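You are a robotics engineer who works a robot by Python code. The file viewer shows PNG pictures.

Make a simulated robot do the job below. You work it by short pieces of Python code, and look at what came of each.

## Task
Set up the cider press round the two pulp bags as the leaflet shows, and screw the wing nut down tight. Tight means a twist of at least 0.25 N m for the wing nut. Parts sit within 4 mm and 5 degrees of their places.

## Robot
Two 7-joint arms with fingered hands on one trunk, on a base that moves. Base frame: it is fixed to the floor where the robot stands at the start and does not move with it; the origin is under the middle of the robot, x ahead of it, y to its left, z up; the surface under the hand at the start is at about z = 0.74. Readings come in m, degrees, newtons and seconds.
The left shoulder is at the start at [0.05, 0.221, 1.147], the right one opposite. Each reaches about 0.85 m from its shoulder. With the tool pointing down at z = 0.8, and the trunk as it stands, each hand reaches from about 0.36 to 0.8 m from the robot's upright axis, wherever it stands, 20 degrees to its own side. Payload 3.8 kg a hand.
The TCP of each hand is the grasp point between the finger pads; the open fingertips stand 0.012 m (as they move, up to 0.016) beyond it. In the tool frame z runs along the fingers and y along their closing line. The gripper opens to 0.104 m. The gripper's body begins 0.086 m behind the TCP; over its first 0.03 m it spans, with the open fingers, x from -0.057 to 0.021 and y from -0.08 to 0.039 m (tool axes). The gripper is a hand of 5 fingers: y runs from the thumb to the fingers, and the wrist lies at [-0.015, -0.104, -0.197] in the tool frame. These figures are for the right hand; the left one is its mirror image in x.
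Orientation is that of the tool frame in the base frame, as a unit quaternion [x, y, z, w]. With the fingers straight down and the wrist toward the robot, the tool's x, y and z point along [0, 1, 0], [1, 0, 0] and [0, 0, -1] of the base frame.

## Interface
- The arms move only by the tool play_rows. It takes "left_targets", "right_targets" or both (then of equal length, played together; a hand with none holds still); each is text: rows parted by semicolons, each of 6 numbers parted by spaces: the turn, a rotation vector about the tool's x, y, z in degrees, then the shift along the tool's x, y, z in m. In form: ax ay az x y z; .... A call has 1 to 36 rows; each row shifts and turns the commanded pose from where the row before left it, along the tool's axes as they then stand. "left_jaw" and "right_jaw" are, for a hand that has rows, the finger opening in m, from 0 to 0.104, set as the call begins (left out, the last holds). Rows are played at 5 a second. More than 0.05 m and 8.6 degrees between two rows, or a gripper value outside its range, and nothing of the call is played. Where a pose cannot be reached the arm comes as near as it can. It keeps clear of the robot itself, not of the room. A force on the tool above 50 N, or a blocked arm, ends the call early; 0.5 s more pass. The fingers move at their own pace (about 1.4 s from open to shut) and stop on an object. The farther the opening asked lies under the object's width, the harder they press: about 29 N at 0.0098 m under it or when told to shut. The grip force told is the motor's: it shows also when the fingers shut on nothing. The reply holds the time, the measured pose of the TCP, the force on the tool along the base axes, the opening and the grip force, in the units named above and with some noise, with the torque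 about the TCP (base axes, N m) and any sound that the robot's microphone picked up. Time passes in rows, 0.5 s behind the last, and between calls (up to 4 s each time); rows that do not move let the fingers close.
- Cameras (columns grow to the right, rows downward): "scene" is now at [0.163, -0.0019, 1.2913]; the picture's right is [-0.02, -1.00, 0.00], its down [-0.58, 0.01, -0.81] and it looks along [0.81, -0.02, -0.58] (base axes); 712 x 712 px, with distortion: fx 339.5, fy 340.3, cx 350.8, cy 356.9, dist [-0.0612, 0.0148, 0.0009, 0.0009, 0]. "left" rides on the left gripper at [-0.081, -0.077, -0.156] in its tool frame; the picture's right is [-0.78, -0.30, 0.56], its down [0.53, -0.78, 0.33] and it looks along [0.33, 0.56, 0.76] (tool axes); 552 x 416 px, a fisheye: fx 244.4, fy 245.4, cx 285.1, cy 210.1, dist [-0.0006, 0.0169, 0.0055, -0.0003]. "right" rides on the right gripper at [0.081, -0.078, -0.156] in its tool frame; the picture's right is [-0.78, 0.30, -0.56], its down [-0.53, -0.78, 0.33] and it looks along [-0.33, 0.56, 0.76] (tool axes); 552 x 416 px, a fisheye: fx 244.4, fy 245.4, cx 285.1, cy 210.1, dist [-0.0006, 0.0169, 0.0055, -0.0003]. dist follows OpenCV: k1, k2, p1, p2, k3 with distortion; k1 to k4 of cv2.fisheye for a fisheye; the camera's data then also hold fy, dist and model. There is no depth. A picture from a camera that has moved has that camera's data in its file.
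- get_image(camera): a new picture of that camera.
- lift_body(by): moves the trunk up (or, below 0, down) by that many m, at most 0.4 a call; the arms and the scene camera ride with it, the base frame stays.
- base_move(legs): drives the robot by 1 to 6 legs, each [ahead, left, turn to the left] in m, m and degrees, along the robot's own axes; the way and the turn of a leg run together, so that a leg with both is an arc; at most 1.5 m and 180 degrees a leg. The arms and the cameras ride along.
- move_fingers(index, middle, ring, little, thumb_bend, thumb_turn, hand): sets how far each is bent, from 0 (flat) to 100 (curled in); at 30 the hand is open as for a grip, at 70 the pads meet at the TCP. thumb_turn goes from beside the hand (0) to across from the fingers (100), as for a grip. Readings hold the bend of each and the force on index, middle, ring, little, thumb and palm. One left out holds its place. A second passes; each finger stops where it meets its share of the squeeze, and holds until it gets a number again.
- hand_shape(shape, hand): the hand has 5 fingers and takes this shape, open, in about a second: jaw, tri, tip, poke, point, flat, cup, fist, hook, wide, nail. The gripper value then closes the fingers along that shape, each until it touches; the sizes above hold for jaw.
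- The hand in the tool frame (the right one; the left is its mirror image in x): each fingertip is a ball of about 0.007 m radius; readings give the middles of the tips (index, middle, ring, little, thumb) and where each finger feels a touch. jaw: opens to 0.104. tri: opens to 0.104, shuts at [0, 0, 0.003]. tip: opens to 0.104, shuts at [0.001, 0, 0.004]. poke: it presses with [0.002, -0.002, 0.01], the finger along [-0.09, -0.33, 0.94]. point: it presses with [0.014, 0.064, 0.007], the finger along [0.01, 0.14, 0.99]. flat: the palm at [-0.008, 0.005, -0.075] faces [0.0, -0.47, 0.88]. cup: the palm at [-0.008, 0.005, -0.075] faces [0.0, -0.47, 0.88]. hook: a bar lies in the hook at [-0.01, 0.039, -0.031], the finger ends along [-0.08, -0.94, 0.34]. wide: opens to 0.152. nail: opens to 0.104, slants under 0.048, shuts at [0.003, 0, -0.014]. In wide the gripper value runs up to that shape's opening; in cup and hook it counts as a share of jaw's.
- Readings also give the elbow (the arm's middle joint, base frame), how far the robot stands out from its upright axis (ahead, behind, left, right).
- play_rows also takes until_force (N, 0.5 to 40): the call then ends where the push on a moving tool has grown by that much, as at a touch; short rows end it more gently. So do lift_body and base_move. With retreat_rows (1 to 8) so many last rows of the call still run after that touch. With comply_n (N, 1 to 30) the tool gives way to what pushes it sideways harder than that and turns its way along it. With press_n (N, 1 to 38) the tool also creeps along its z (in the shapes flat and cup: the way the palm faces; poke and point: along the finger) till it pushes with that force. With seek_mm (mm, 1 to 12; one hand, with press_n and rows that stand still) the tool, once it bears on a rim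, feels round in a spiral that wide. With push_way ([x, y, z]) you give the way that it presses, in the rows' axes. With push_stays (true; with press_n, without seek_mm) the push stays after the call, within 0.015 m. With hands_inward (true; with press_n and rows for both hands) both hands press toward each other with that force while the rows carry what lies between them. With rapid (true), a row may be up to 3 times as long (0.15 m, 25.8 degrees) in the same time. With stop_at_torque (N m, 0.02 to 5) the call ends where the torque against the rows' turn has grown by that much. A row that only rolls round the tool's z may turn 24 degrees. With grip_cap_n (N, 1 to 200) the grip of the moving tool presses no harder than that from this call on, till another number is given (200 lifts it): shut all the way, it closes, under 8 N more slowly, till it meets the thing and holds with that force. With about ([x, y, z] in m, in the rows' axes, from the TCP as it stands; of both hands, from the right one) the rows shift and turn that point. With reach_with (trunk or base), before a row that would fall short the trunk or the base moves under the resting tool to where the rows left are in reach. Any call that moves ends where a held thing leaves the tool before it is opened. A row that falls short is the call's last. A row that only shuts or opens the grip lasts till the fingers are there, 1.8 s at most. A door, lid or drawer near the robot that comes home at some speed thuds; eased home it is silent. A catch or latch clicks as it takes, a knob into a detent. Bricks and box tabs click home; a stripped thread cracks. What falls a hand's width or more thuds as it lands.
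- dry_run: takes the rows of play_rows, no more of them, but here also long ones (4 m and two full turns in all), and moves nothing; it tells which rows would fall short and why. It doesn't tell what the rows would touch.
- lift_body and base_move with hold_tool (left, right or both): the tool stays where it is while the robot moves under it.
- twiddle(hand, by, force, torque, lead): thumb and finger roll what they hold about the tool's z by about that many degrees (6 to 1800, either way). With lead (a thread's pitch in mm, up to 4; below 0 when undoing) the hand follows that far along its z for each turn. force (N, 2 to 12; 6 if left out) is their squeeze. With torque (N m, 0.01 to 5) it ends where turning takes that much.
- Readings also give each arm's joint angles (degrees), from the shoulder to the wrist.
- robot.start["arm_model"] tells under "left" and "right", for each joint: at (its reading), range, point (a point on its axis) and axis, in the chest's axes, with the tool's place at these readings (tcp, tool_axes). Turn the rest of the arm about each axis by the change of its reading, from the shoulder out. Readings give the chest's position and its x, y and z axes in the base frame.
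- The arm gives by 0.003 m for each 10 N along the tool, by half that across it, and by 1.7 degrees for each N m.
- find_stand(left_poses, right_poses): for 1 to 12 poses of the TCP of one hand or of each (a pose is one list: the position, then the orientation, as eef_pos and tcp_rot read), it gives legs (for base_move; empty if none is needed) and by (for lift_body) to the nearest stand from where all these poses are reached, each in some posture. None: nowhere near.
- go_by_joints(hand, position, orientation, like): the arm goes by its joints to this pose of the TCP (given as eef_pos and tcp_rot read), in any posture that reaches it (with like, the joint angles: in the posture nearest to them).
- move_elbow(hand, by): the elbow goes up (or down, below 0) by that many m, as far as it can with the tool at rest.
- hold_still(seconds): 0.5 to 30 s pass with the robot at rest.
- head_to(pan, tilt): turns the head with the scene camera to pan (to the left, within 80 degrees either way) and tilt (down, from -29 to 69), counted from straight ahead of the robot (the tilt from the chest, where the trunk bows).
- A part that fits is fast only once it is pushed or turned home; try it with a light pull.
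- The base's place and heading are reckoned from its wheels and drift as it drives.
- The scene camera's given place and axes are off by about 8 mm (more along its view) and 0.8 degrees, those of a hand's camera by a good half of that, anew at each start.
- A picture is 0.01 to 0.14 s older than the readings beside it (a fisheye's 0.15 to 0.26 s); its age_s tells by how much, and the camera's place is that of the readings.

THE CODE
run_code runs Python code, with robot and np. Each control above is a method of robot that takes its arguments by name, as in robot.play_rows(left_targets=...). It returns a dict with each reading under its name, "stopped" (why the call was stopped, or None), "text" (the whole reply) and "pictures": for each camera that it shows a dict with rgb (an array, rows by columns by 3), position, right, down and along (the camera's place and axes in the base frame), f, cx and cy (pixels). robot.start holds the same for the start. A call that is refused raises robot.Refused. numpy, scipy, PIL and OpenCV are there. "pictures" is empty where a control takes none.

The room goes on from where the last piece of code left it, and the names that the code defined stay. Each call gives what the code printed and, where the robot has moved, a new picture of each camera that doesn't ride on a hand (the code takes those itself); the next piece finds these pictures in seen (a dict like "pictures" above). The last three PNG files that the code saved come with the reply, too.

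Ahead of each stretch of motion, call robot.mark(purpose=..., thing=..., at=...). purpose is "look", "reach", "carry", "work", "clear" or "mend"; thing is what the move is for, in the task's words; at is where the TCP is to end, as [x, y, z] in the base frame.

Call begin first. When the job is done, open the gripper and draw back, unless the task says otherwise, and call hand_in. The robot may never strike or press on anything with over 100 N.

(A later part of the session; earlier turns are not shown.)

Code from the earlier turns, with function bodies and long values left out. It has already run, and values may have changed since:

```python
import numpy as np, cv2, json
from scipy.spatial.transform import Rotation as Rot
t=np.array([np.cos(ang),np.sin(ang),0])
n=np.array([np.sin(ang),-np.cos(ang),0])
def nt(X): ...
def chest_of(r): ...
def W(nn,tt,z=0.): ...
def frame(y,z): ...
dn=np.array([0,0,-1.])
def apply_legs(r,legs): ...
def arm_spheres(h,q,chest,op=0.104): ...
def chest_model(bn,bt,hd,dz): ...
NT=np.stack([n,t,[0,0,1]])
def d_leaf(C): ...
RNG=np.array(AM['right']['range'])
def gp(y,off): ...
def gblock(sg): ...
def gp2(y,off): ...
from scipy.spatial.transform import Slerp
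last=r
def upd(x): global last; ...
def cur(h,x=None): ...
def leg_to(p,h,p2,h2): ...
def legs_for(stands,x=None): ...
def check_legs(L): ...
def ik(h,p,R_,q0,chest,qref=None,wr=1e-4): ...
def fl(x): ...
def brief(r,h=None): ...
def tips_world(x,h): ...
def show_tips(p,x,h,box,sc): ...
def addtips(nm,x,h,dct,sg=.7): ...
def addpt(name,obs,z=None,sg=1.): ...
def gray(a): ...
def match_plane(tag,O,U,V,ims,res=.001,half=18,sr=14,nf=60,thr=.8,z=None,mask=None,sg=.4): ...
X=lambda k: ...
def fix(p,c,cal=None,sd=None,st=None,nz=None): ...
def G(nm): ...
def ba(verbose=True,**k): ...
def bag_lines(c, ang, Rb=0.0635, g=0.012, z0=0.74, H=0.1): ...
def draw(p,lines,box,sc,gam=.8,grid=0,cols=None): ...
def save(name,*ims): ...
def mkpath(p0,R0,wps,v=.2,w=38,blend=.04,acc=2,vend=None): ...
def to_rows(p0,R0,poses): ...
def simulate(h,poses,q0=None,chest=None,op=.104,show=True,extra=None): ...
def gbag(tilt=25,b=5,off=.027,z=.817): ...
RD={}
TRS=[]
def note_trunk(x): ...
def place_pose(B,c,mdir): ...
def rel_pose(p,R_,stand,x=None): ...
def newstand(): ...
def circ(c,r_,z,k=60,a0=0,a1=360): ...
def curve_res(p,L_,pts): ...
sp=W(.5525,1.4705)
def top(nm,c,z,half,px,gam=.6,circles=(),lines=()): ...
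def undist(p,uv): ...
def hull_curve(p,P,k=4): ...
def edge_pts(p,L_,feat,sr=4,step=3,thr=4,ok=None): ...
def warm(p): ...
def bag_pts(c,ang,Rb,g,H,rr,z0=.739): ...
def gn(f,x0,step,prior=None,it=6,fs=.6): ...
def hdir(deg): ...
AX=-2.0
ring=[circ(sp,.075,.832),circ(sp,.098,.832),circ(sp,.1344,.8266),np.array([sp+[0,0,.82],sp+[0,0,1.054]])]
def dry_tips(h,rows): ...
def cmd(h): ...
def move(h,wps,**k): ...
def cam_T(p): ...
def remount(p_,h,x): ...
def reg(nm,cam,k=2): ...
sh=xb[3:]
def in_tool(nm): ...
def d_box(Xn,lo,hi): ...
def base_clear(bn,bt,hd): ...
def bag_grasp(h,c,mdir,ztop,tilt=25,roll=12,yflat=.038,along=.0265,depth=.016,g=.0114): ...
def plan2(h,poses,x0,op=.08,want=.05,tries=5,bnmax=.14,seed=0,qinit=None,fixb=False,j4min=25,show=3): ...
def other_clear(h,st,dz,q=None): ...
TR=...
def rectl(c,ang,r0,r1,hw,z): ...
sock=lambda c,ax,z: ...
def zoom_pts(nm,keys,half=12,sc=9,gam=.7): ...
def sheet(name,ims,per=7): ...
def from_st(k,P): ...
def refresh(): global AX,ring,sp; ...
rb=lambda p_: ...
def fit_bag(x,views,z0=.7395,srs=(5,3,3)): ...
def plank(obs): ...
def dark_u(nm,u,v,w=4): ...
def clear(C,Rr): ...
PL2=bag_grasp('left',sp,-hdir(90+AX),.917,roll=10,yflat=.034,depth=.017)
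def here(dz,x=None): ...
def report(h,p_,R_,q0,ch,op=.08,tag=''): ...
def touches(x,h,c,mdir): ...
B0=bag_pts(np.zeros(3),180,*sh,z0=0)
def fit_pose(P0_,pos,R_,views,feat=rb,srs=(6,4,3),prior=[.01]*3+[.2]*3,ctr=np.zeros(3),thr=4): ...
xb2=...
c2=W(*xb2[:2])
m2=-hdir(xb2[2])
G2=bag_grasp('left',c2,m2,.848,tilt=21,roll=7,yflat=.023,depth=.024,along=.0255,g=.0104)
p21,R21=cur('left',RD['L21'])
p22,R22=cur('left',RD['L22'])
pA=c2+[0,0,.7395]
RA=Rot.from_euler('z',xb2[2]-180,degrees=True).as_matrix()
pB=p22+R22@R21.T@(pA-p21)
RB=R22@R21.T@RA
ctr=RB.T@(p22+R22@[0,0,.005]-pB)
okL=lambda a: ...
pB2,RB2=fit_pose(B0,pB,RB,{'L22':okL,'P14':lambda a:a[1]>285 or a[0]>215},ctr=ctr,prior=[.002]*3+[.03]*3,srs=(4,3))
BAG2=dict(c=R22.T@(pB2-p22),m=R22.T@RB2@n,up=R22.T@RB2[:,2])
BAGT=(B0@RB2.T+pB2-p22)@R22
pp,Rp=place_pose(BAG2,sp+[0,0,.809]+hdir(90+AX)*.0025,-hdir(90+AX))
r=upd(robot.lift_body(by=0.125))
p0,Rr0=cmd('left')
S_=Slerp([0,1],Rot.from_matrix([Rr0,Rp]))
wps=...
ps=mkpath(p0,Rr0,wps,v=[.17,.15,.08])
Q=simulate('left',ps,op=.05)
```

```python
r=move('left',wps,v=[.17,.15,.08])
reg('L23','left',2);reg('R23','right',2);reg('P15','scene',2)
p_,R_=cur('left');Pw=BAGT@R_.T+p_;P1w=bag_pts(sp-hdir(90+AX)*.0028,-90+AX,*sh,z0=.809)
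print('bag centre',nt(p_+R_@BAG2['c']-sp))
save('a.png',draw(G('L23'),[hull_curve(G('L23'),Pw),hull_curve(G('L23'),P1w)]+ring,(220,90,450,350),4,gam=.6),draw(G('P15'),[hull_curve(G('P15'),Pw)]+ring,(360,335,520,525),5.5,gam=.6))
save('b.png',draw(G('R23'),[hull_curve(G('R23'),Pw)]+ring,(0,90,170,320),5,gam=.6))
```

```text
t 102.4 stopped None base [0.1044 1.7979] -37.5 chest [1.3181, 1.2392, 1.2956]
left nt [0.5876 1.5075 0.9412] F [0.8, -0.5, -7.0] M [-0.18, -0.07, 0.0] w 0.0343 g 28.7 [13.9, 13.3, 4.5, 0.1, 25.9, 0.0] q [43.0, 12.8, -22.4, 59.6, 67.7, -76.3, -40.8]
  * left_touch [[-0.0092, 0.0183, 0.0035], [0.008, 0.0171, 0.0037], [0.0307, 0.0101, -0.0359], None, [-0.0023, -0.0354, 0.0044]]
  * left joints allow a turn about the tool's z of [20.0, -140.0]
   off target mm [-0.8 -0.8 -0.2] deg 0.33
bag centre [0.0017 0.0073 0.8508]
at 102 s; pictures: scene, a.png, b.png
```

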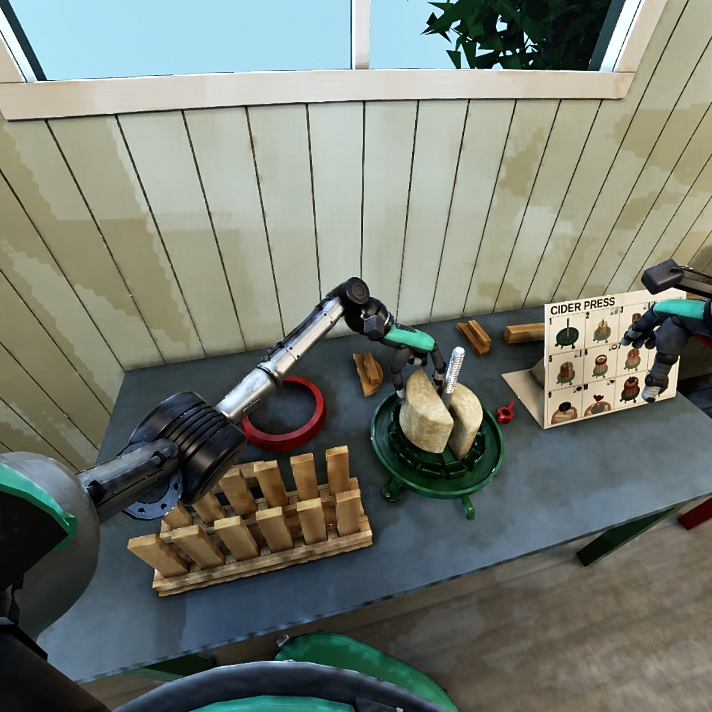

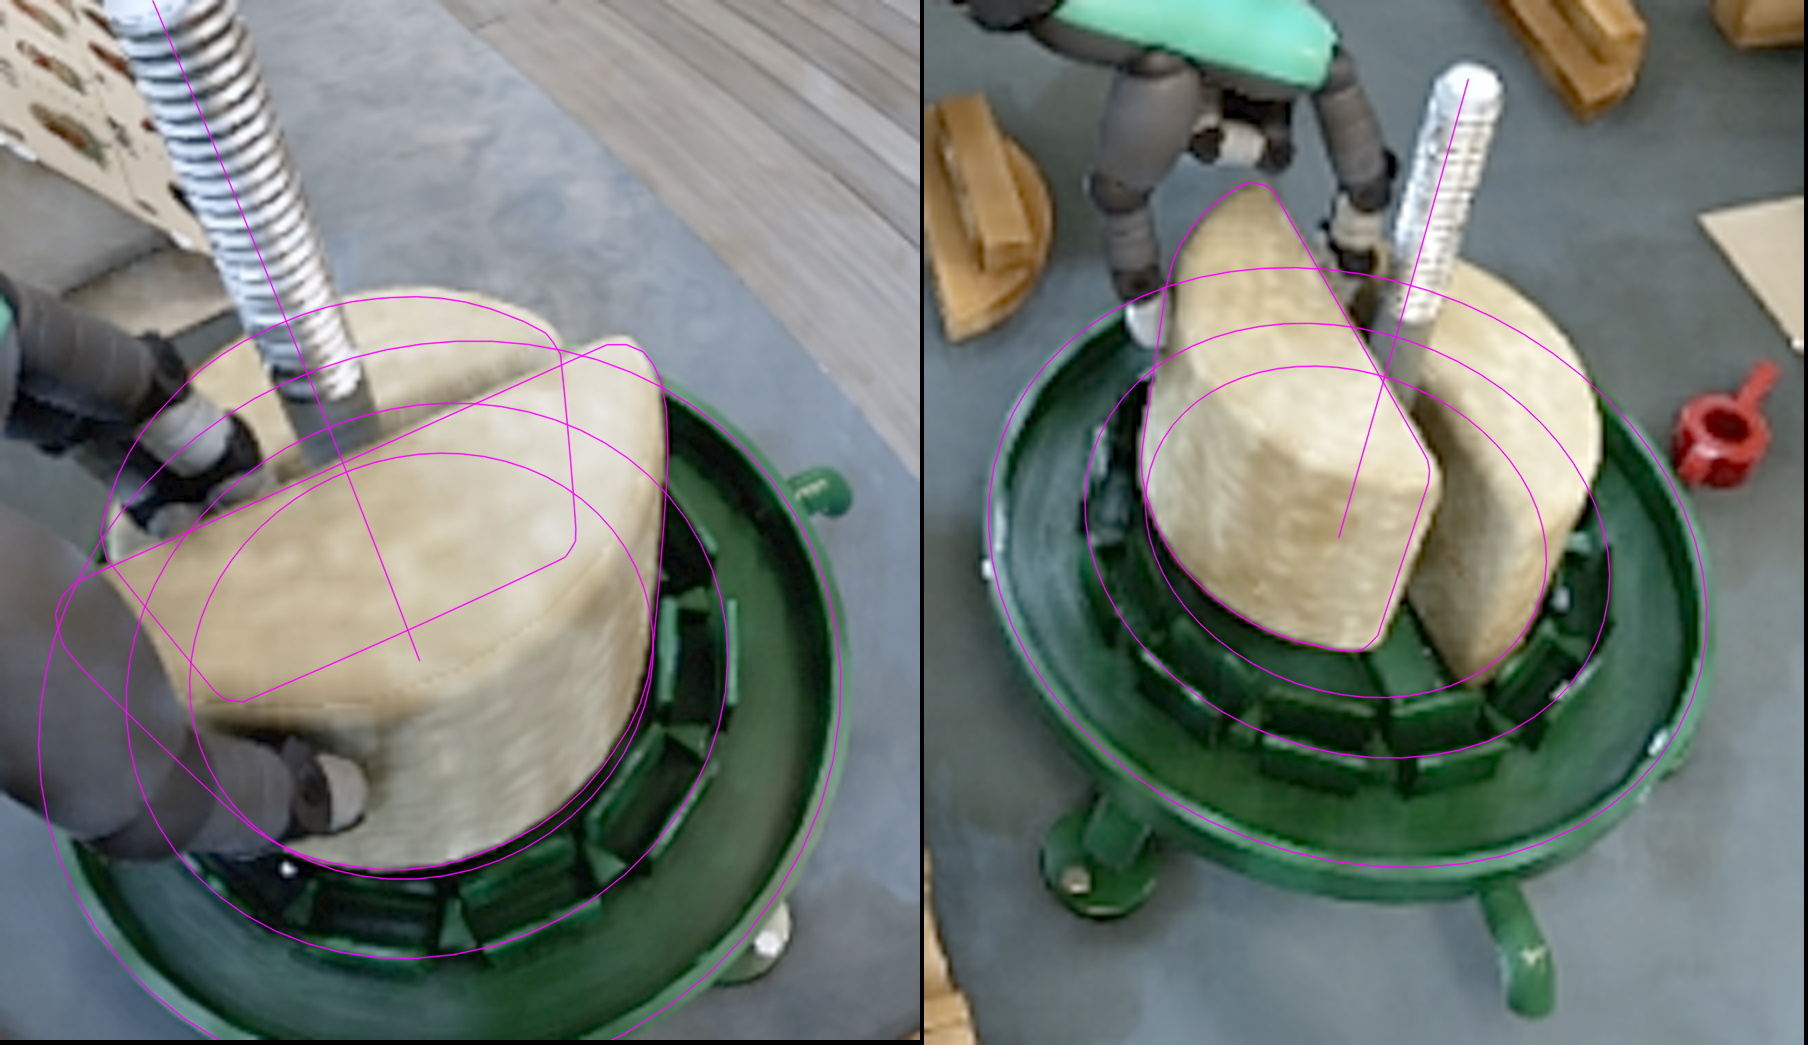

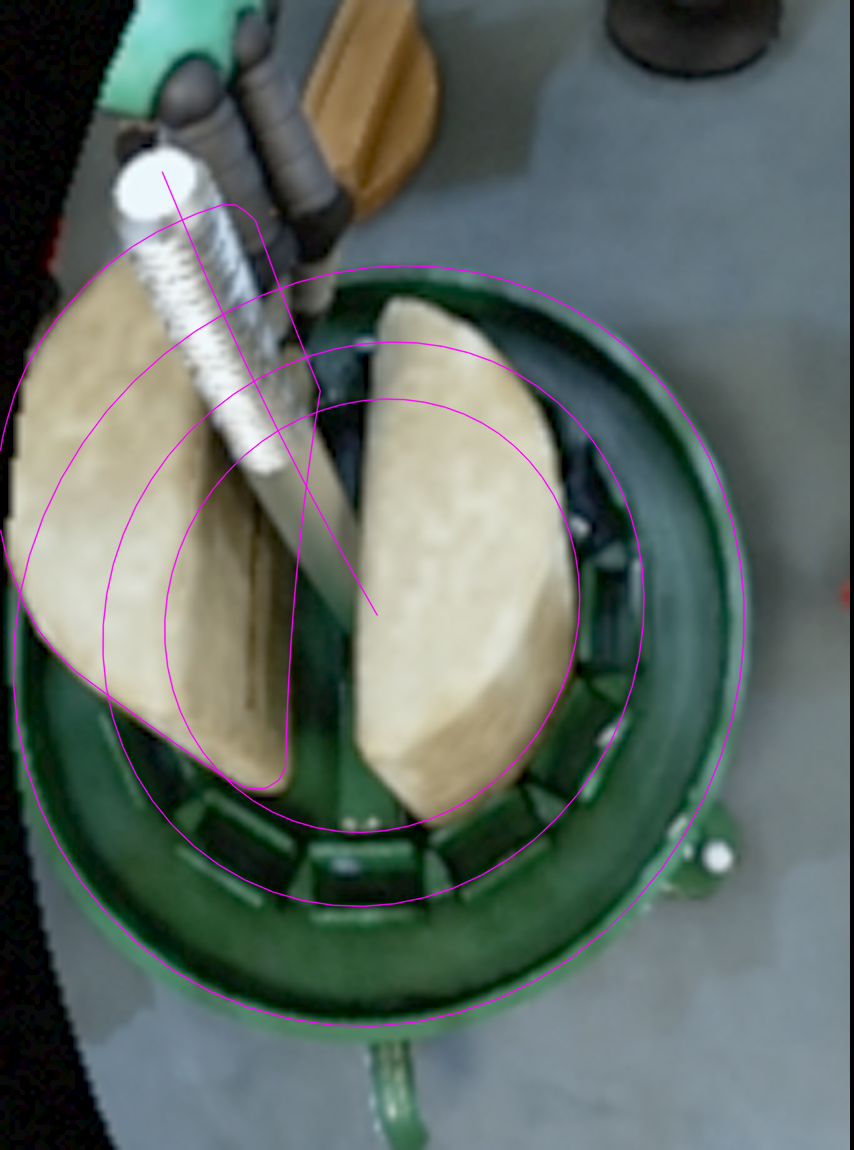

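```python
pp2=pp-n*.0007
r=move('left',[(pp2+[0,0,.032],Rp),(pp2+[0,0,-.006],Rp)],v=.025,until_force=8,acc=0)
p_,R_=cur('left');print('bag centre',nt(p_+R_@BAG2['c']-sp));touches(r,'left',sp,-hdir(90+AX))
reg('L24','left',2);reg('R24','right',2)
Pw=BAGT@R_.T+p_
save('a.png',draw(G('L24'),[hull_curve(G('L24'),Pw),hull_curve(G('L24'),P1w)]+ring[:2],(220,90,450,350),4,gam=.6),draw(G('R24'),[hull_curve(G('R24'),Pw)],(0,90,170,320),4.5,gam=.6))
```

```text
t 105.3 stopped stopped in row 11 (left hand): the force on the tool changed by as much as was asked; the commanded pose now lies on the row's line, as far along as the tool got base [0.1044 1.7978] -37.5 chest [1.3181, 1.2393, 1.2955]
left nt [0.5865 1.5036 0.8998] F [0.4, 0.1, -4.5] M [-0.06, -0.01, -0.01] w 0.0337 g 28.7 [14.1, 14.3, 0.2, 0.1, 26.4, 0.1] q [43.4, 10.1, -22.5, 51.0, 67.8, -72.4, -47.2]
  * left_touch [[-0.01, 0.0185, 0.0043], [0.0072, 0.0158, 0.0037], None, None, [-0.002, -0.0365, 0.0041]]
  * left joints allow a turn about the tool's z of [20.0, -140.0]
  * stopped in row 11 (left hand) the force on the tool changed by as much as was asked; the commanded pose now lies on the row's line, as far along as the tool got
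   off target mm [0.8 1.3 6.4] deg 0.47
bag centre [-0.0002  0.0032  0.8097]
0 z 0.9015 along -0.0189 across -0.0144
1 z 0.8958 along -0.0353 across -0.0161
4 z 0.8922 along -0.0274 across -0.0685
at 105 s; pictures: scene, a.png
```

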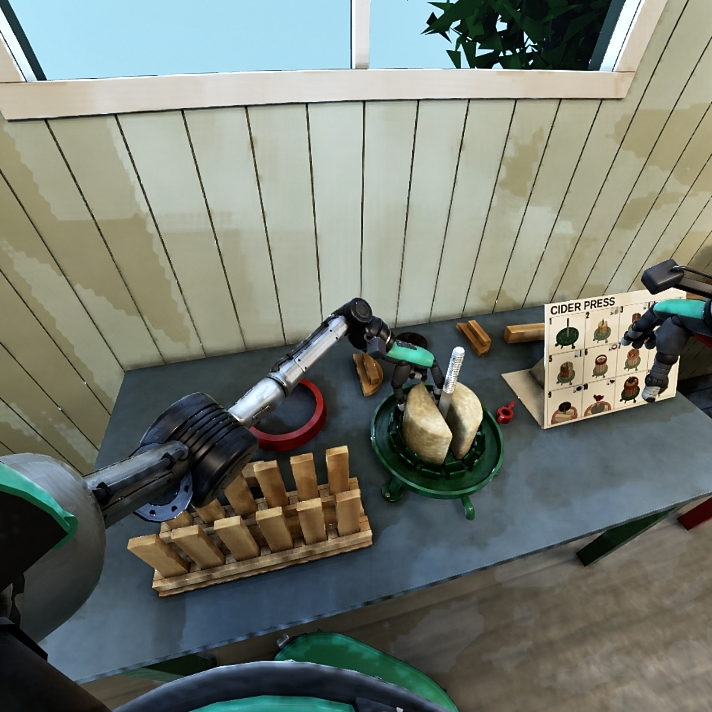

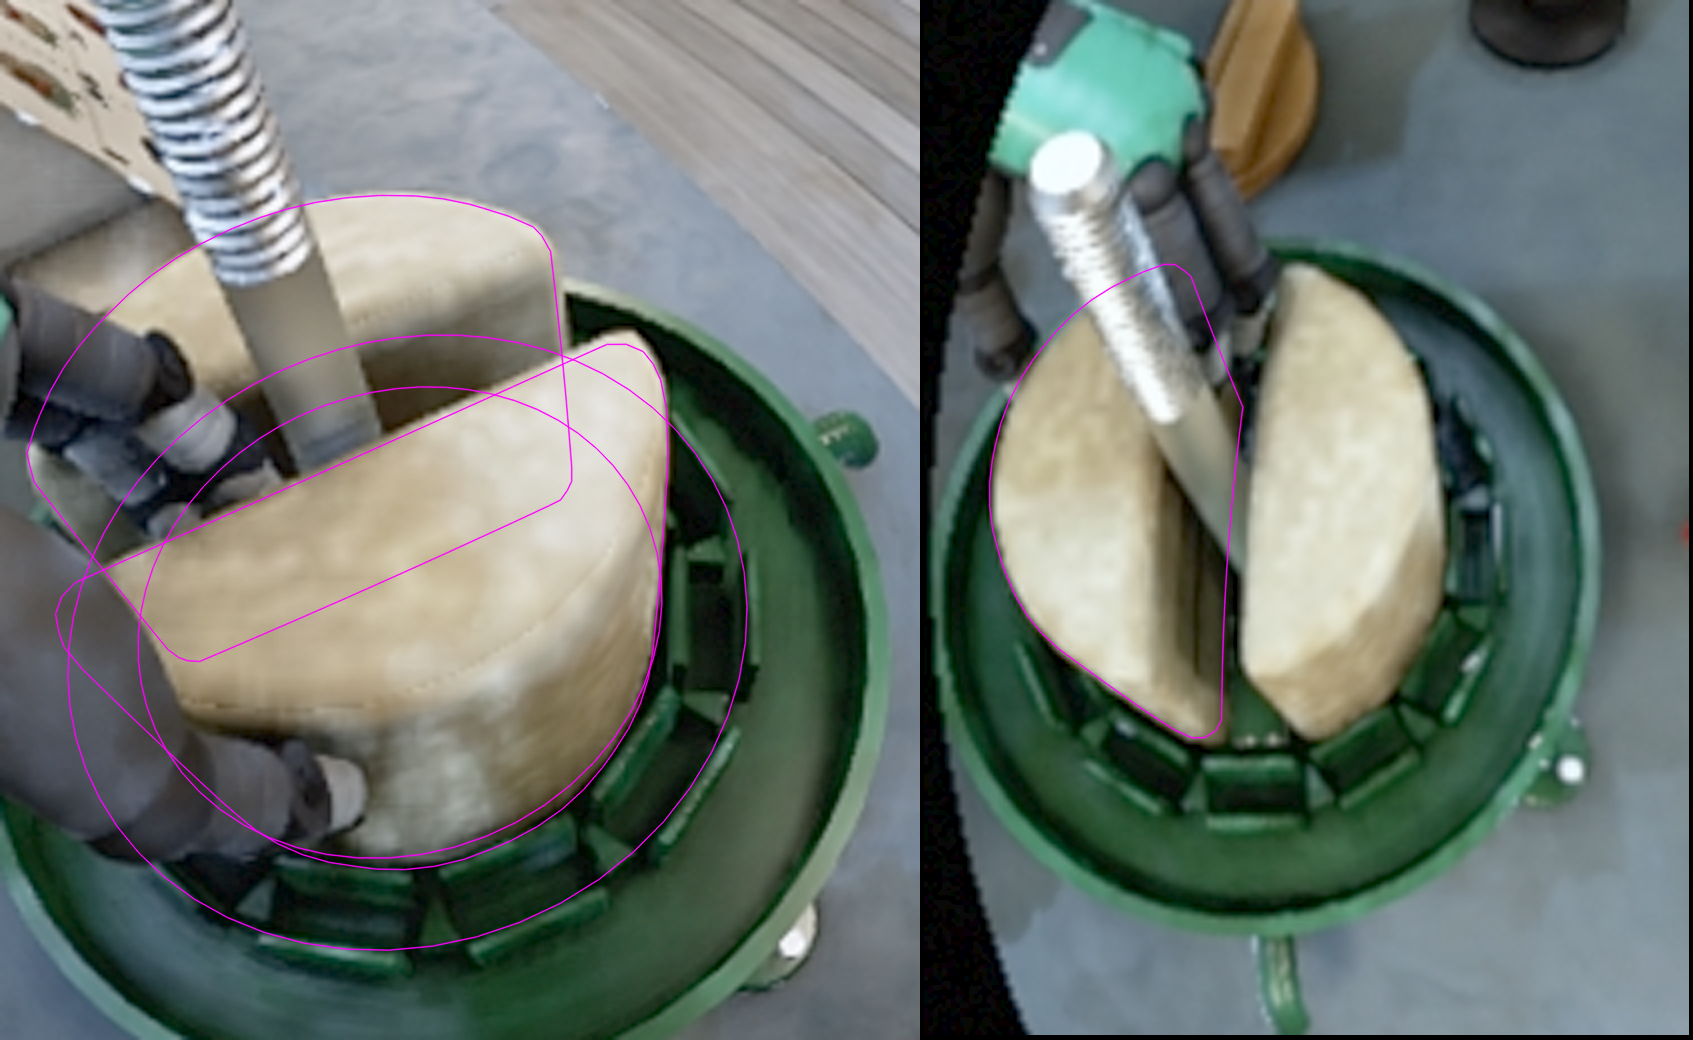

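```python
p0,Rr0=cmd('left')
robot.mark(purpose='clear',thing='pulp bag',at=fl(p0+[0,0,.06]))
r=upd(robot.move_fingers(thumb_bend=38,hand='left'));brief(r,'left');print(r['left_bend'],r['left_fingertips'])
r=move('left',[(p0+[0,0,.004]-t*.0012,Rr0),(p0+[0,0,.04]-t*.0012+n*.004,Rr0),(p0+[0,0,.085]+t*.03+n*.02,Rr0)],v=[.02,.06,.12],acc=1)
reg('L25','left',2);reg('R25','right',2);reg('P16','scene',2)
P2w=bag_pts(sp+hdir(90+AX)*.0028,90+AX,*sh,z0=.809)
save('a.png',draw(G('L25'),[hull_curve(G('L25'),P2w),hull_curve(G('L25'),P1w)],(220,130,450,390),4,gam=.6),draw(G('R25'),[hull_curve(G('R25'),P2w),hull_curve(G('R25'),P1w)],(0,90,170,320),4.5,gam=.6))
```

```text
t 107.0 stopped None base [0.1044 1.7979] -37.5 chest [1.3185, 1.2406, 1.2969]
left nt [0.5863 1.5029 0.9003] F [-0.2, -0.1, 3.7] M [-0.09, 0.0, -0.01] w 0.0641 g 1.0 [0.8, 1.2, 0.1, 0.0, 0.1, 0.0] q [43.5, 10.1, -22.6, 50.8, 67.6, -72.2, -47.2]
  * left_mean force [0.0, -0.12, 0.26]
  * left_touch [[-0.0116, 0.0158, 0.0037], [0.0072, 0.0148, 0.0035], None, None, None]
  * right_mean force [-0.09, -0.02, 0.1]
[58.0, 59.0, 100.0, 100.0, 37.0, 99.0] [[-0.0104, 0.0219, 0.0039], [0.0075, 0.0211, 0.004], [0.0254, -0.0035, -0.0664], [0.0373, -0.0054, -0.0702], [0.0022, -0.0562, 0.0025]]
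t 109.2 stopped None base [0.1044 1.7979] -37.5 chest [1.3187, 1.2401, 1.2968]
left nt [0.6055 1.5313 0.9839] F [0.0, 0.6, 0.4] M [-0.01, 0.0, -0.01] w 0.0571 g 0.1 [0.0, 0.1, 0.0, 0.1, 0.0, 0.2] q [44.3, 16.2, -20.0, 64.2, 69.0, -81.9, -37.8]
  * left joints allow a turn about the tool's z of [30.0, -150.0]
   off target mm [-0.5 -0.8  0.8] deg 0.19
at 109 s; pictures: scene, a.png
```

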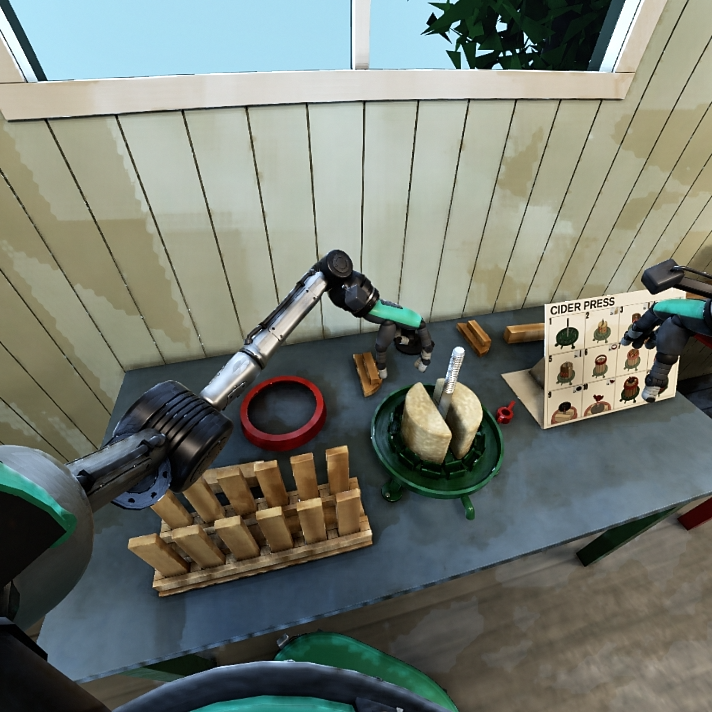

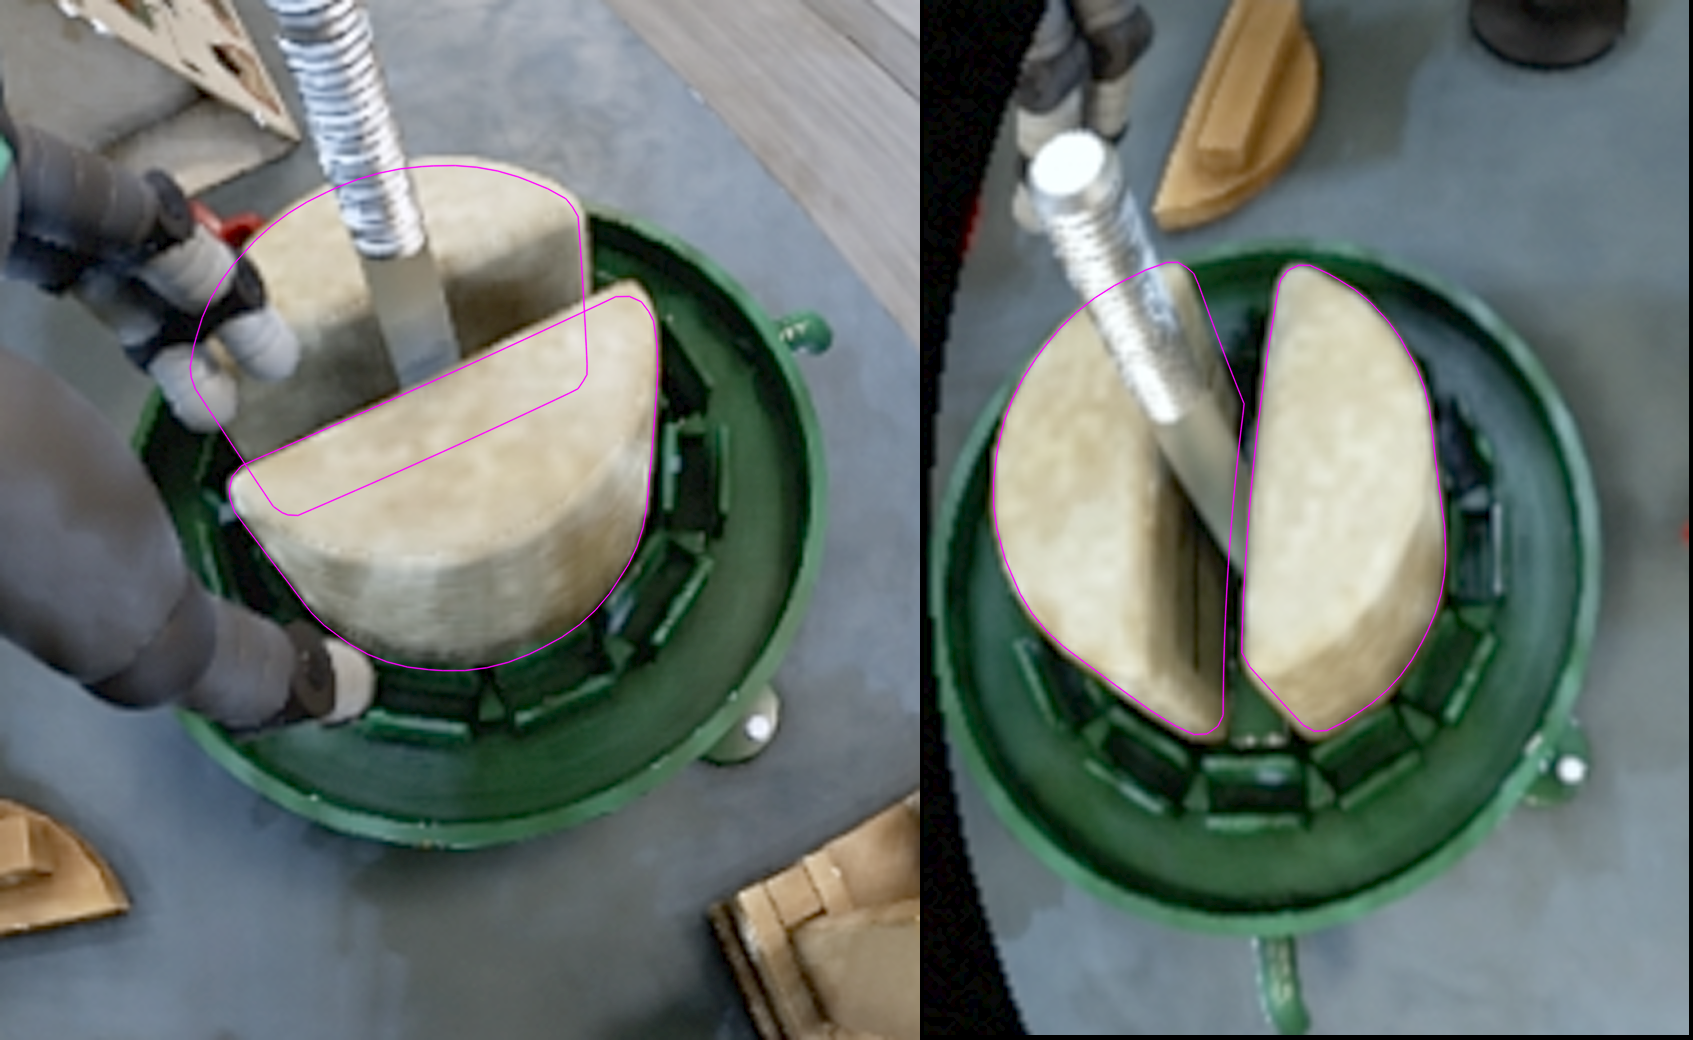

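```python
addpt('sptop',[('P15',458.3,351.5)],sg=.6) if False else None
TRS.sort();print(TRS)
RA_=np.degrees(np.arctan2(*(NT@(X('sF5')+X('sB5')-X('sF0')-X('sB0')))[[1,0]]))-90;print('rack axis',RA_)
def sock_pose(th,inside,z):
    return sp+hdir(AX+th)*.088+[0,0,z],frame(hdir(AX+th+(0 if inside=='thumb' else 180)),dn)
PLAN=[(-60,'thumb'),(-30,'thumb'),(0,'thumb'),(30,'thumb'),(60,'thumb'),(-90,'thumb'),(-120,'f'),(90,'f'),(120,'f'),(-150,'f'),(180,'f'),(150,'f')]
def eval_stand(st,dz,verbose=False):
    ch=chest_model(*st,dz);worst=[]
    poses=[(X(k)*[1,1,0]+[0,0,z],frame(hdir(RA_),dn),k) for k in ('sF0','sB0','sF5','sB5') for z in (.90,1.0)]+[(*sock_pose(th,i,z),f'{th}{i}') for th,i in PLAN+[(-90,'f')] for z in (.962,1.0)]
    for p_,R_,k in poses:
        yaw=np.degrees(np.arctan2(R_[:,1]@t,R_[:,1]@n))
        q,e=ik('left',p_,R_,[35,18,-5,90,10-yaw*.5,-90,20+yaw*.9],ch,wr=2e-5)
        mg=min((q-RNG[:,0]).min(),(RNG[:,1]-q).min());worst.append((mg-e*3000,k))
        if verbose: print(k,round(p_[2],2),q.round(),round(e,4),[round(float(c[:17].min()),3) for c in clear(*arm_spheres('left',q,ch)[:2])])
    return sorted(worst)[:4]
for st in [(0.0,1.5,-10),(0.03,1.5,-15),(0.0,1.4,0),(0.03,1.6,-25),(0.05,1.45,-10),(0.0,1.55,-20)]:
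    for dz in (.14,.21): print(st,dz,[(round(a),k) for a,k in eval_stand(st,dz)])
```

```text
[(-0.03, 0.0191, np.float64(1.121), 10.3), (0.0, 0.0109, np.float64(1.1521), 8.1), (0.014, 0.0072, np.float64(1.1711), 6.9), (0.12, -0.0223, np.float64(1.2734), 2.0), (0.142, -0.018, np.float64(1.295), 1.4), (0.15, -0.0253, np.float64(1.3028), 1.2), (0.15, -0.0251, np.float64(1.3042), 1.1)]
rack axis -2.9014964157432956
(0.0, 1.5, -10) 0.14 [(-90, '-90f'), (-75, '-90f'), (2, '-120f'), (2, '-120f')]
(0.0, 1.5, -10) 0.21 [(-142, '-90f'), (-118, '-90f'), (6, '-120f'), (12, '-150f')]
(0.03, 1.5, -15) 0.14 [(-85, '-120f'), (-30, 'sF0'), (-23, '-120f'), (2, '60thumb')]
(0.03, 1.5, -15) 0.21 [(-51, '-90f'), (-25, '-90f'), (2, '-120f'), (3, '-120f')]
(0.0, 1.4, 0) 0.14 [(-28, '-90f'), (-12, '-90f'), (2, '-120f'), (2, '-120f')]
(0.0, 1.4, 0) 0.21 [(-80, '-90f'), (-55, '-90f'), (-11, 'sB5'), (6, '-120f')]
(0.03, 1.6, -25) 0.14 [(-89, '-90f'), (-83, 'sF0'), (-73, '-90f'), (2, '-120f')]
(0.03, 1.6, -25) 0.21 [(-142, '-90f'), (-117, '-90f'), (3, '-120f'), (4, 'sF0')]
(0.05, 1.45, -10) 0.14 [(-70, '-120f'), (-18, 'sF0'), (-9, '-120f'), (2, '-90f')]
(0.05, 1.45, -10) 0.21 [(2, '-90f'), (2, '-120f'), (3, '-120f'), (8, '-90f')]
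(0.0, 1.55, -20) 0.14 [(-86, '-90f'), (-71, '-90f'), (2, '-120f'), (2, '-120f')]
(0.0, 1.55, -20) 0.21 [(-139, '-90f'), (-114, '-90f'), (4, '-120f'), (9, '-150f')]
at 109 s; pictures: none, as the robot has not moved
```

```python
TR['x']=[0.07,.0191,0.0109,-0.02,-.025,-0.03]
PLAN.append((-120,'thumb'))
eval_stand((0.02,1.47,-8),.21,True)
```

```text
sF0 0.9 [-17.  41. -11. 116.  13. -55.  37.] 0.0 [0.165, 0.65, 0.307, 0.28]
sF0 1.0 [-17.  29.   4. 130.  17. -75.  21.] 0.0 [0.255, 0.657, 0.402, 0.298]
sB0 0.9 [ -3.  23.  -5. 101.  14. -59.  16.] 0.0 [0.138, 0.578, 0.314, 0.215]
sB0 1.0 [  2.  37.  -8. 114.  23. -72.  26.] 0.0 [0.234, 0.573, 0.379, 0.249]
sF5 0.9 [ -2.  22.  44.  81.  42. -66. -44.] 0.0 [0.157, 0.644, 0.305, 0.508]
sF5 1.0 [  0.  23.  49.  94.  39. -82. -37.] 0.0 [0.247, 0.647, 0.369, 0.508]
sB5 0.9 [ 12.  28.  35.  64.  39. -61. -42.] 0.0 [0.13, 0.566, 0.305, 0.472]
sB5 1.0 [ 11.  31.  36.  79.  38. -75. -33.] 0.0 [0.232, 0.569, 0.369, 0.484]
-60thumb 0.96 [ 43.   4. -33.  57.  45. -61. -34.] 0.0 [0.226, 0.411, 0.369, 0.061]
-60thumb 1.0 [ 43.   3. -29.  63.  40. -68. -32.] 0.0 [0.232, 0.41, 0.373, 0.096]
-30thumb 0.96 [ 38.   0. -24.  62.  17. -60.  -4.] 0.0 [0.222, 0.423, 0.358, 0.061]
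-30thumb 1.0 [ 40.   3. -27.  67.  19. -65.  -0.] 0.0 [0.228, 0.422, 0.364, 0.098]
0thumb 0.96 [ 39.   4. -32.  64.   2. -65.  36.] 0.0 [0.22, 0.433, 0.359, 0.052]
0thumb 1.0 [ 40.   5. -32.  69.   3. -71.  35.] 0.0 [0.227, 0.433, 0.363, 0.089]
30thumb 0.96 [ 39.   4. -34.  65. -10. -80.  65.] 0.0 [0.222, 0.44, 0.359, 0.049]
30thumb 1.0 [ 41.   6. -36.  70.  -6. -86.  65.] 0.0 [0.228, 0.44, 0.366, 0.084]
60thumb 0.96 [ 42.   5. -40.  63.  -8. -98.  94.] 0.0 [0.226, 0.438, 0.36, 0.05]
60thumb 1.0 [  43.    6.  -38.   68.   -9. -103.   90.] 0.0 [0.231, 0.44, 0.371, 0.084]
-90thumb 0.96 [ 47.   3. -36.  52.  60. -73. -64.] 0.0 [0.234, 0.402, 0.362, 0.053]
-90thumb 1.0 [ 47.   4. -34.  58.  59. -78. -60.] 0.0 [0.239, 0.4, 0.388, 0.088]
-120f 0.96 [  47.   -6.  -61.   60.    3. -108.  114.] 0.0 [0.257, 0.517, 0.362, 0.161]
-120f 1.0 [  53.   -3.  -66.   65.   13. -113.  117.] 0.0 [0.262, 0.516, 0.4, 0.184]
90f 0.96 [ 35.  14. -13.  65.  55. -89. -77.] 0.0 [0.188, 0.41, 0.356, 0.161]
90f 1.0 [ 36.  16. -13.  70.  57. -93. -73.] 0.0 [0.222, 0.408, 0.361, 0.186]
120f 0.96 [ 15.  15.  -9.  94.  43. -78. -43.] 0.0 [0.189, 0.504, 0.33, 0.164]
120f 1.0 [ 17.  16.  -9.  98.  43. -83. -39.] 0.0 [0.219, 0.502, 0.331, 0.188]
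-150f 0.96 [ 19.  -2. -41.  91. -25. -96.  71.] 0.0 [0.254, 0.589, 0.327, 0.162]
-150f 1.0 [  21.   -2.  -41.   96.  -24. -102.   69.] 0.0 [0.253, 0.591, 0.327, 0.187]
180f 0.96 [ 10.  13. -35. 108.  -9. -81.  43.] 0.0 [0.244, 0.606, 0.33, 0.168]
180f 1.0 [ 12.  12. -34. 112.  -7. -87.  41.] 0.0 [0.258, 0.607, 0.328, 0.191]
150f 0.96 [  5.  15. -18. 109.  17. -71.  -1.] 0.0 [0.209, 0.575, 0.336, 0.173]
150f 1.0 [  8.  16. -18. 113.  19. -77.   1.] 0.0 [0.239, 0.574, 0.335, 0.193]
-120thumb 0.96 [ 49.   1. -37.  47.  64. -89. -90.] 0.0 [0.241, 0.398, 0.36, 0.049]
-120thumb 1.0 [ 50.   3. -35.  54.  65. -93. -85.] 0.0 [0.245, 0.395, 0.397, 0.084]
-90f 0.96 [ 69. -21. -90.  19.  51. -98. 139.] 0.0268 [0.236, 0.445, 0.377, 0.153]
-90f 1.0 [  73.  -21.  -90.   20.   53. -102.  138.] 0.0185 [0.251, 0.438, 0.411, 0.181]
at 109 s; pictures: none, as the robot has not moved
```

```python
ST=(0.025,1.47,-8)
tgt=X('sB0')*[1,1,0]+[0,0,.902]
robot.mark(purpose='reach',thing='stave',at=fl(tgt))
pc,Rc=rel_pose(tgt+[0,0,.04],frame(hdir(RA_),dn),ST);pc[2]=0.985;print(nt(pc))
wps=[(W(.66,1.62,1.0),Slerp([0,1],Rot.from_matrix([cur('left')[1],Rc]))(.4).as_matrix()),(pc,Rc)]
Q=simulate('left',mkpath(*cur('left'),wps),op=.04)
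r=move('left',wps,jaw=.036)
r=upd(robot.lift_body(by=0.07));note_trunk(r)
L=legs_for([ST]);
for u in (0,.25,.5,.75,1):
    p_,h_=apply_legs(last,[[x*u for x in L[0]]]);st=(*nt(p_)[:2],h_+44);print(np.round(st,3),other_clear('left',st,.21),other_clear('right',st,.21))
r=upd(robot.base_move(legs=L))
r=upd(robot.head_to(pan=20,tilt=52));brief(r)
newstand()
reg('P17','scene',3);reg('L26','left',3);reg('R26','right',3)
save('a.png',draw(G('L26'),[],(0,0,552,416),1.7),draw(G('R26'),[],(0,0,552,416),1.7))
```

```text
[0.6428 1.7521 0.985 ]
sim 11 rows; end q [  3.  36.  -1. 121.  25. -82.  23.] err 0.0 clear leaf/wall/table/spindle [0.095 0.281 0.231 0.042]
t 111.9 stopped None base [0.1044 1.7979] -37.5 chest [1.3188, 1.2401, 1.2968]
left nt [0.6423 1.7534 0.9841] F [0.2, 0.2, 0.7] M [-0.03, 0.01, 0.0] w 0.0355 g 0.0 [0.0, 0.1, 0.0, 0.1, 0.0, 0.0] q [3.2, 39.3, -3.1, 121.2, 26.7, -80.5, 26.6]
  * left joints allow a turn about the tool's z of [210.0, -100.0]
   off target mm [-0.5  1.2 -0.9] deg 0.32
[  0.104   1.798 -37.5  ] (array([0.6411, 1.7569, 1.0475]), [0.13, 0.315, 0.295, 0.263]) (array([0.4149, 1.267 , 1.1526]), [0.262, 0.541, 0.4, 0.253])
[  0.069   1.721 -30.125] (array([0.6064, 1.7487, 1.0475]), [0.12, 0.352, 0.295, 0.248]) (array([0.4449, 1.2338, 1.1526]), [0.23, 0.507, 0.4, 0.264])
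[  0.043   1.639 -22.75 ] (array([0.573 , 1.7361, 1.0475]), [0.12, 0.387, 0.295, 0.232]) (array([0.479 , 1.2047, 1.1526]), [0.2, 0.469, 0.4, 0.277])
[  0.029   1.555 -15.375] (array([0.5415, 1.7193, 1.0475]), [0.12, 0.422, 0.295, 0.216]) (array([0.5165, 1.1803, 1.1526]), [0.174, 0.429, 0.396, 0.291])
[ 0.025  1.47  -8.   ] (array([0.5124, 1.6986, 1.0475]), [0.12, 0.455, 0.295, 0.2]) (array([0.5568, 1.1608, 1.1526]), [0.153, 0.388, 0.383, 0.306])
t 117.2 stopped None base [0.0307 1.4738] -8.100000000000001 chest [1.0253, 1.0636, 1.3671]
left nt [0.5149 1.7022 1.0544] F [0.0, 0.3, -1.1] M [0.0, -0.01, 0.01] w 0.0355 g 0.1 [0.0, 0.0, 0.0, 0.1, 0.0, 0.0] q [3.4, 37.3, -3.3, 119.7, 25.6, -80.9, 25.1]
right nt [0.5609 1.1639 1.1602] F [0.5, 0.5, 0.8] M [0.03, -0.01, 0.05] w 0.1038 g 0.1 [0.0, 0.0, 0.0, 0.0, 0.0, 0.1] q [38.2, 20.2, -12.0, 97.1, 20.2, -93.5, 13.8]
at 117 s; pictures: scene, a.png
```

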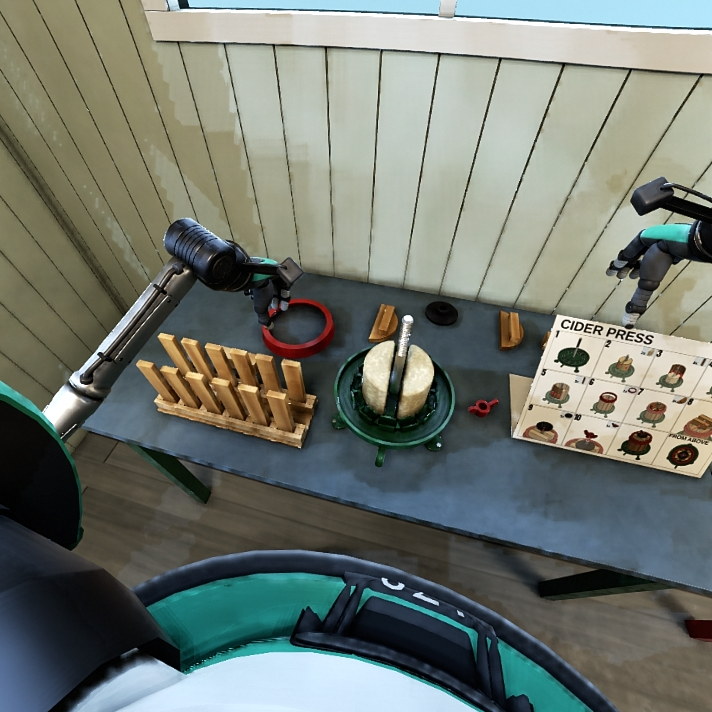

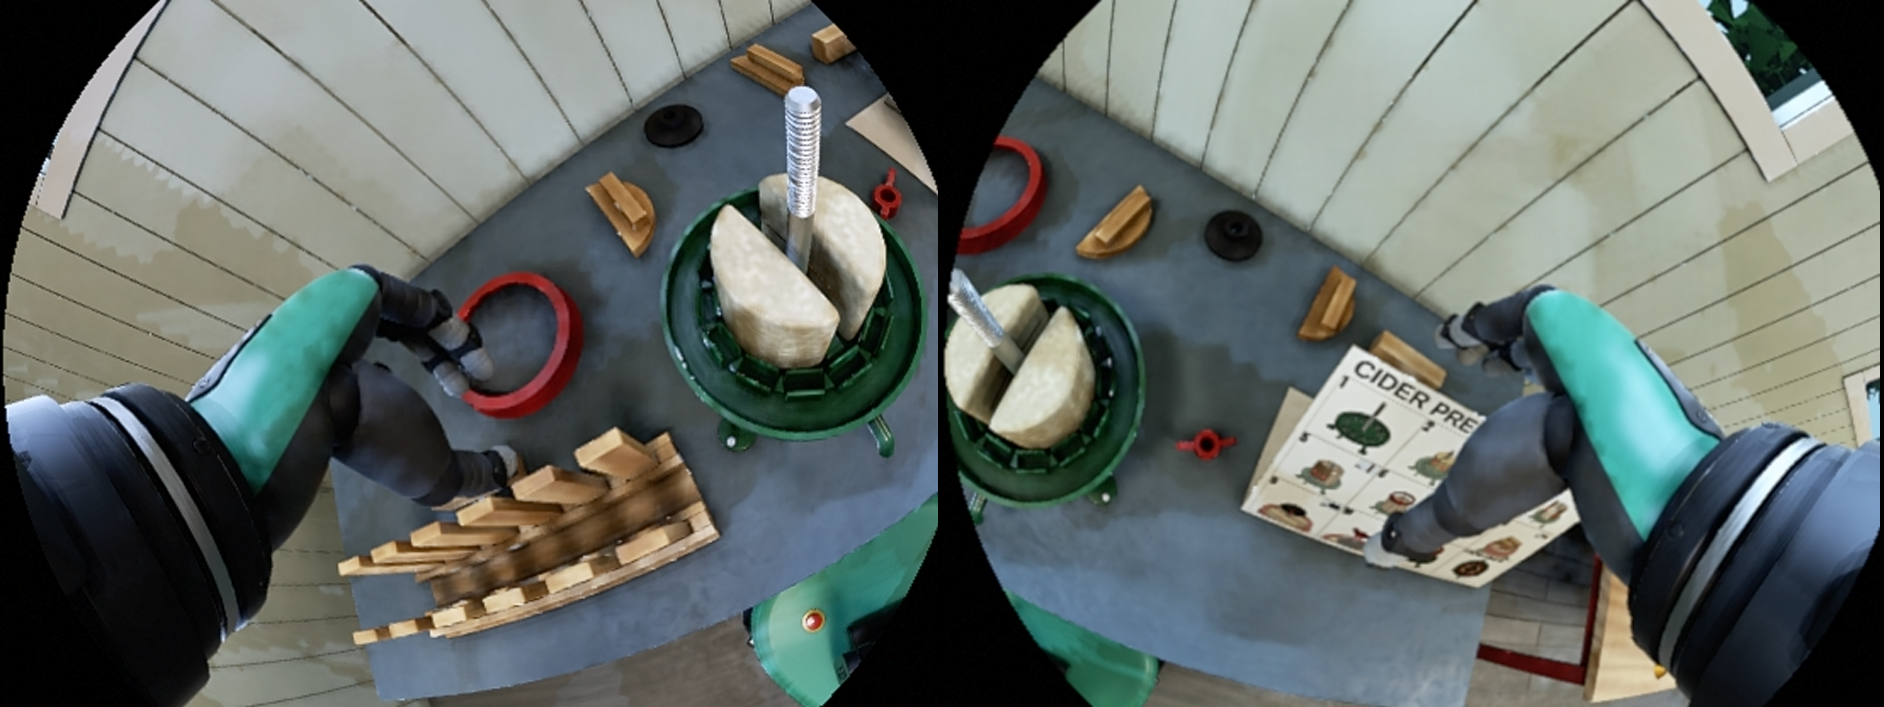

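```python
addpt('ltl',[('P17',557,315.5),('R26',243.5,203)]);addpt('lbl',[('P17',512,437),('R26',177,299)]);addpt('sptop',[('P17',408,319),('L26',472,56)],sg=1)
ba(False)
match_plane('lf',X('ltl'),X('ltr')-X('ltl'),X('lbr')-X('ltr'),['P9','P17','R26','R9','P2'],half=22,nf=30)
ba(False)
sheet('a.png',zoom_pts('P17',['sptop','bolt','bolt2']+[f's{a}{i}' for a in 'FB' for i in (0,2,5)],half=13,sc=9)+zoom_pts('R26',['bolt'],half=13,sc=9)+zoom_pts('L26',['sptop','bolt2','sB0','sB1','sB2','sF0','sF1','sF2'],half=13,sc=9),6)
```

```text
lf {'P9': 0, 'P17': 27, 'R26': 18, 'R9': 30, 'P2': 30}
at 117 s; pictures: a.png
```

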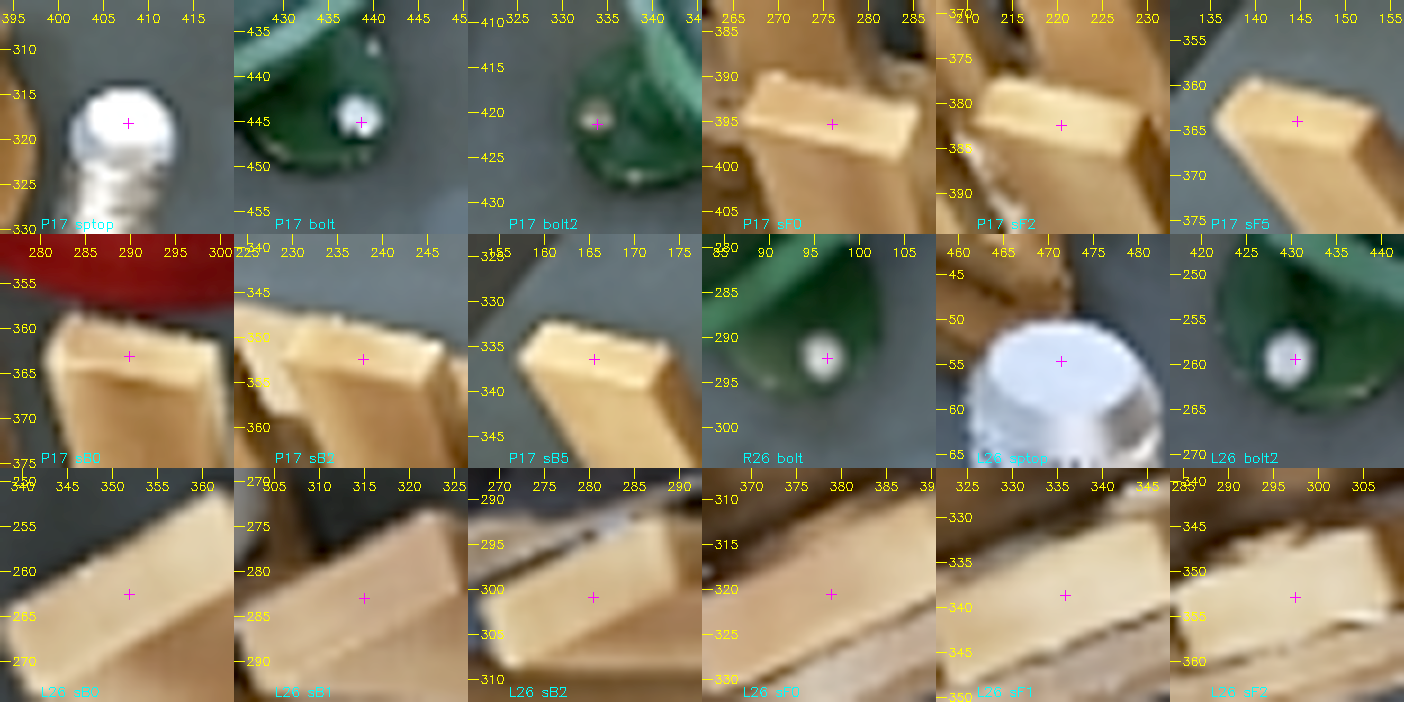

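```python
addpt('sptop',[('P17',407.8,317.4),('L26',471.3,55)],sg=.4);addpt('bolt',[('P17',438.6,444.4),('R26',96,292.3)],sg=.5);addpt('bolt2',[('P17',333.7,420.4),('L26',429.7,259.3)],sg=.5)
for k,u,v in [('sF0',275.8,394.4),('sF2',220.3,381.6),('sF5',144.3,363.3),('sB0',289.8,362.4),('sB2',237.6,351.7),('sB5',165.5,335.8)]: addpt(k,[('P17',u,v)],sg=.4)
addpt('sB2',[('L26',279.6,300)],sg=.5);addpt('sB1',[('L26',314,283.3)],sg=.6)
ba();refresh()
RA_=np.degrees(np.arctan2(*(NT@(X('sF5')+X('sB5')-X('sF0')-X('sB0')))[[1,0]]))-90;print('rack axis',RA_)
for i in range(6): print(nt(X(f'sF{i}')),nt(X(f'sB{i}')))
SW,STH,SL=.036,.014,.17
def box_rect(c,ang,z): return rectl(c,ang,-STH/2,STH/2,SW/2,z)
cc=(X('sB1')+X('sF1'))/2
save('a.png',top('L26',cc,.9172,.085,900,lines=[box_rect(X(f's{a}{i}'),RA_,.917) for a in 'FB' for i in range(6)],gam=.9),top('L26',sp,.832,.115,900,lines=sock(sp,AX,.832),gam=.5))
```

```text
scene [ 4.21  0.42 10.56  0.43  0.86  0.46 -0.    0.    0.  ] +- [0.7 0.7 0.6 0.1 0.1 0.  0.  0.  0. ]
left [ 4.54  8.32 -8.97 -0.11 -0.04  0.45 -0.    0.    0.  ] +- [0.5 0.5 0.7 0.1 0.1 0.1 0.  0.  0. ]
right [-0.4   0.29 -7.53  0.1   0.06 -0.1  -0.   -0.    0.  ] +- [0.5 0.5 0.7 0.1 0.1 0.1 0.  0.  0. ]
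cost 223.9 table z 0.7392 {1: [-9.3, 18.1, -1.6], 2: [-10.3, 22.7, -1.1], 3: [-0.9, 7.1, -0.8], 4: [-4.5, -0.9, -0.2], 5: [0.0, -0.0, 0.0]}
{'P10': (25, 0.09), 'R14': (23, 0.18), 'P17': (38, 0.09), 'R26': (21, 0.28), 'L9': (15, 0.16), 'L13': (2, 0.21), 'L26': (4, 0.29), 'L0': (72, 0.09), 'R3': (45, 0.06), 'R0': (9, 0.08), 'P6': (35, 0.06), 'P9': (62, 0.09)}
tips [0.7, 0.2, 1.3, 1.4, 0.9, 0.4, 0.9, 1.7, 1.1, 0.4, 0.7, 0.6, 0.8, 0.1, 1.6, 1.0, 0.3, 1.4]
sp [0.5514 1.467  0.    ] AX -2.59
rack axis -3.1548244929759335
[0.4328 1.6936 0.916 ] [0.5137 1.6906 0.9157]
[0.4365 1.7529 0.9161] [0.5155 1.7482 0.9176]
[0.4396 1.8137 0.9155] [0.5189 1.8092 0.9163]
[0.4431 1.8748 0.9161] [0.5224 1.8684 0.9166]
[0.446  1.9331 0.9165] [0.5265 1.9291 0.9164]
[0.4504 1.9943 0.9156] [0.5291 1.9885 0.9177]
at 117 s; pictures: a.png
```

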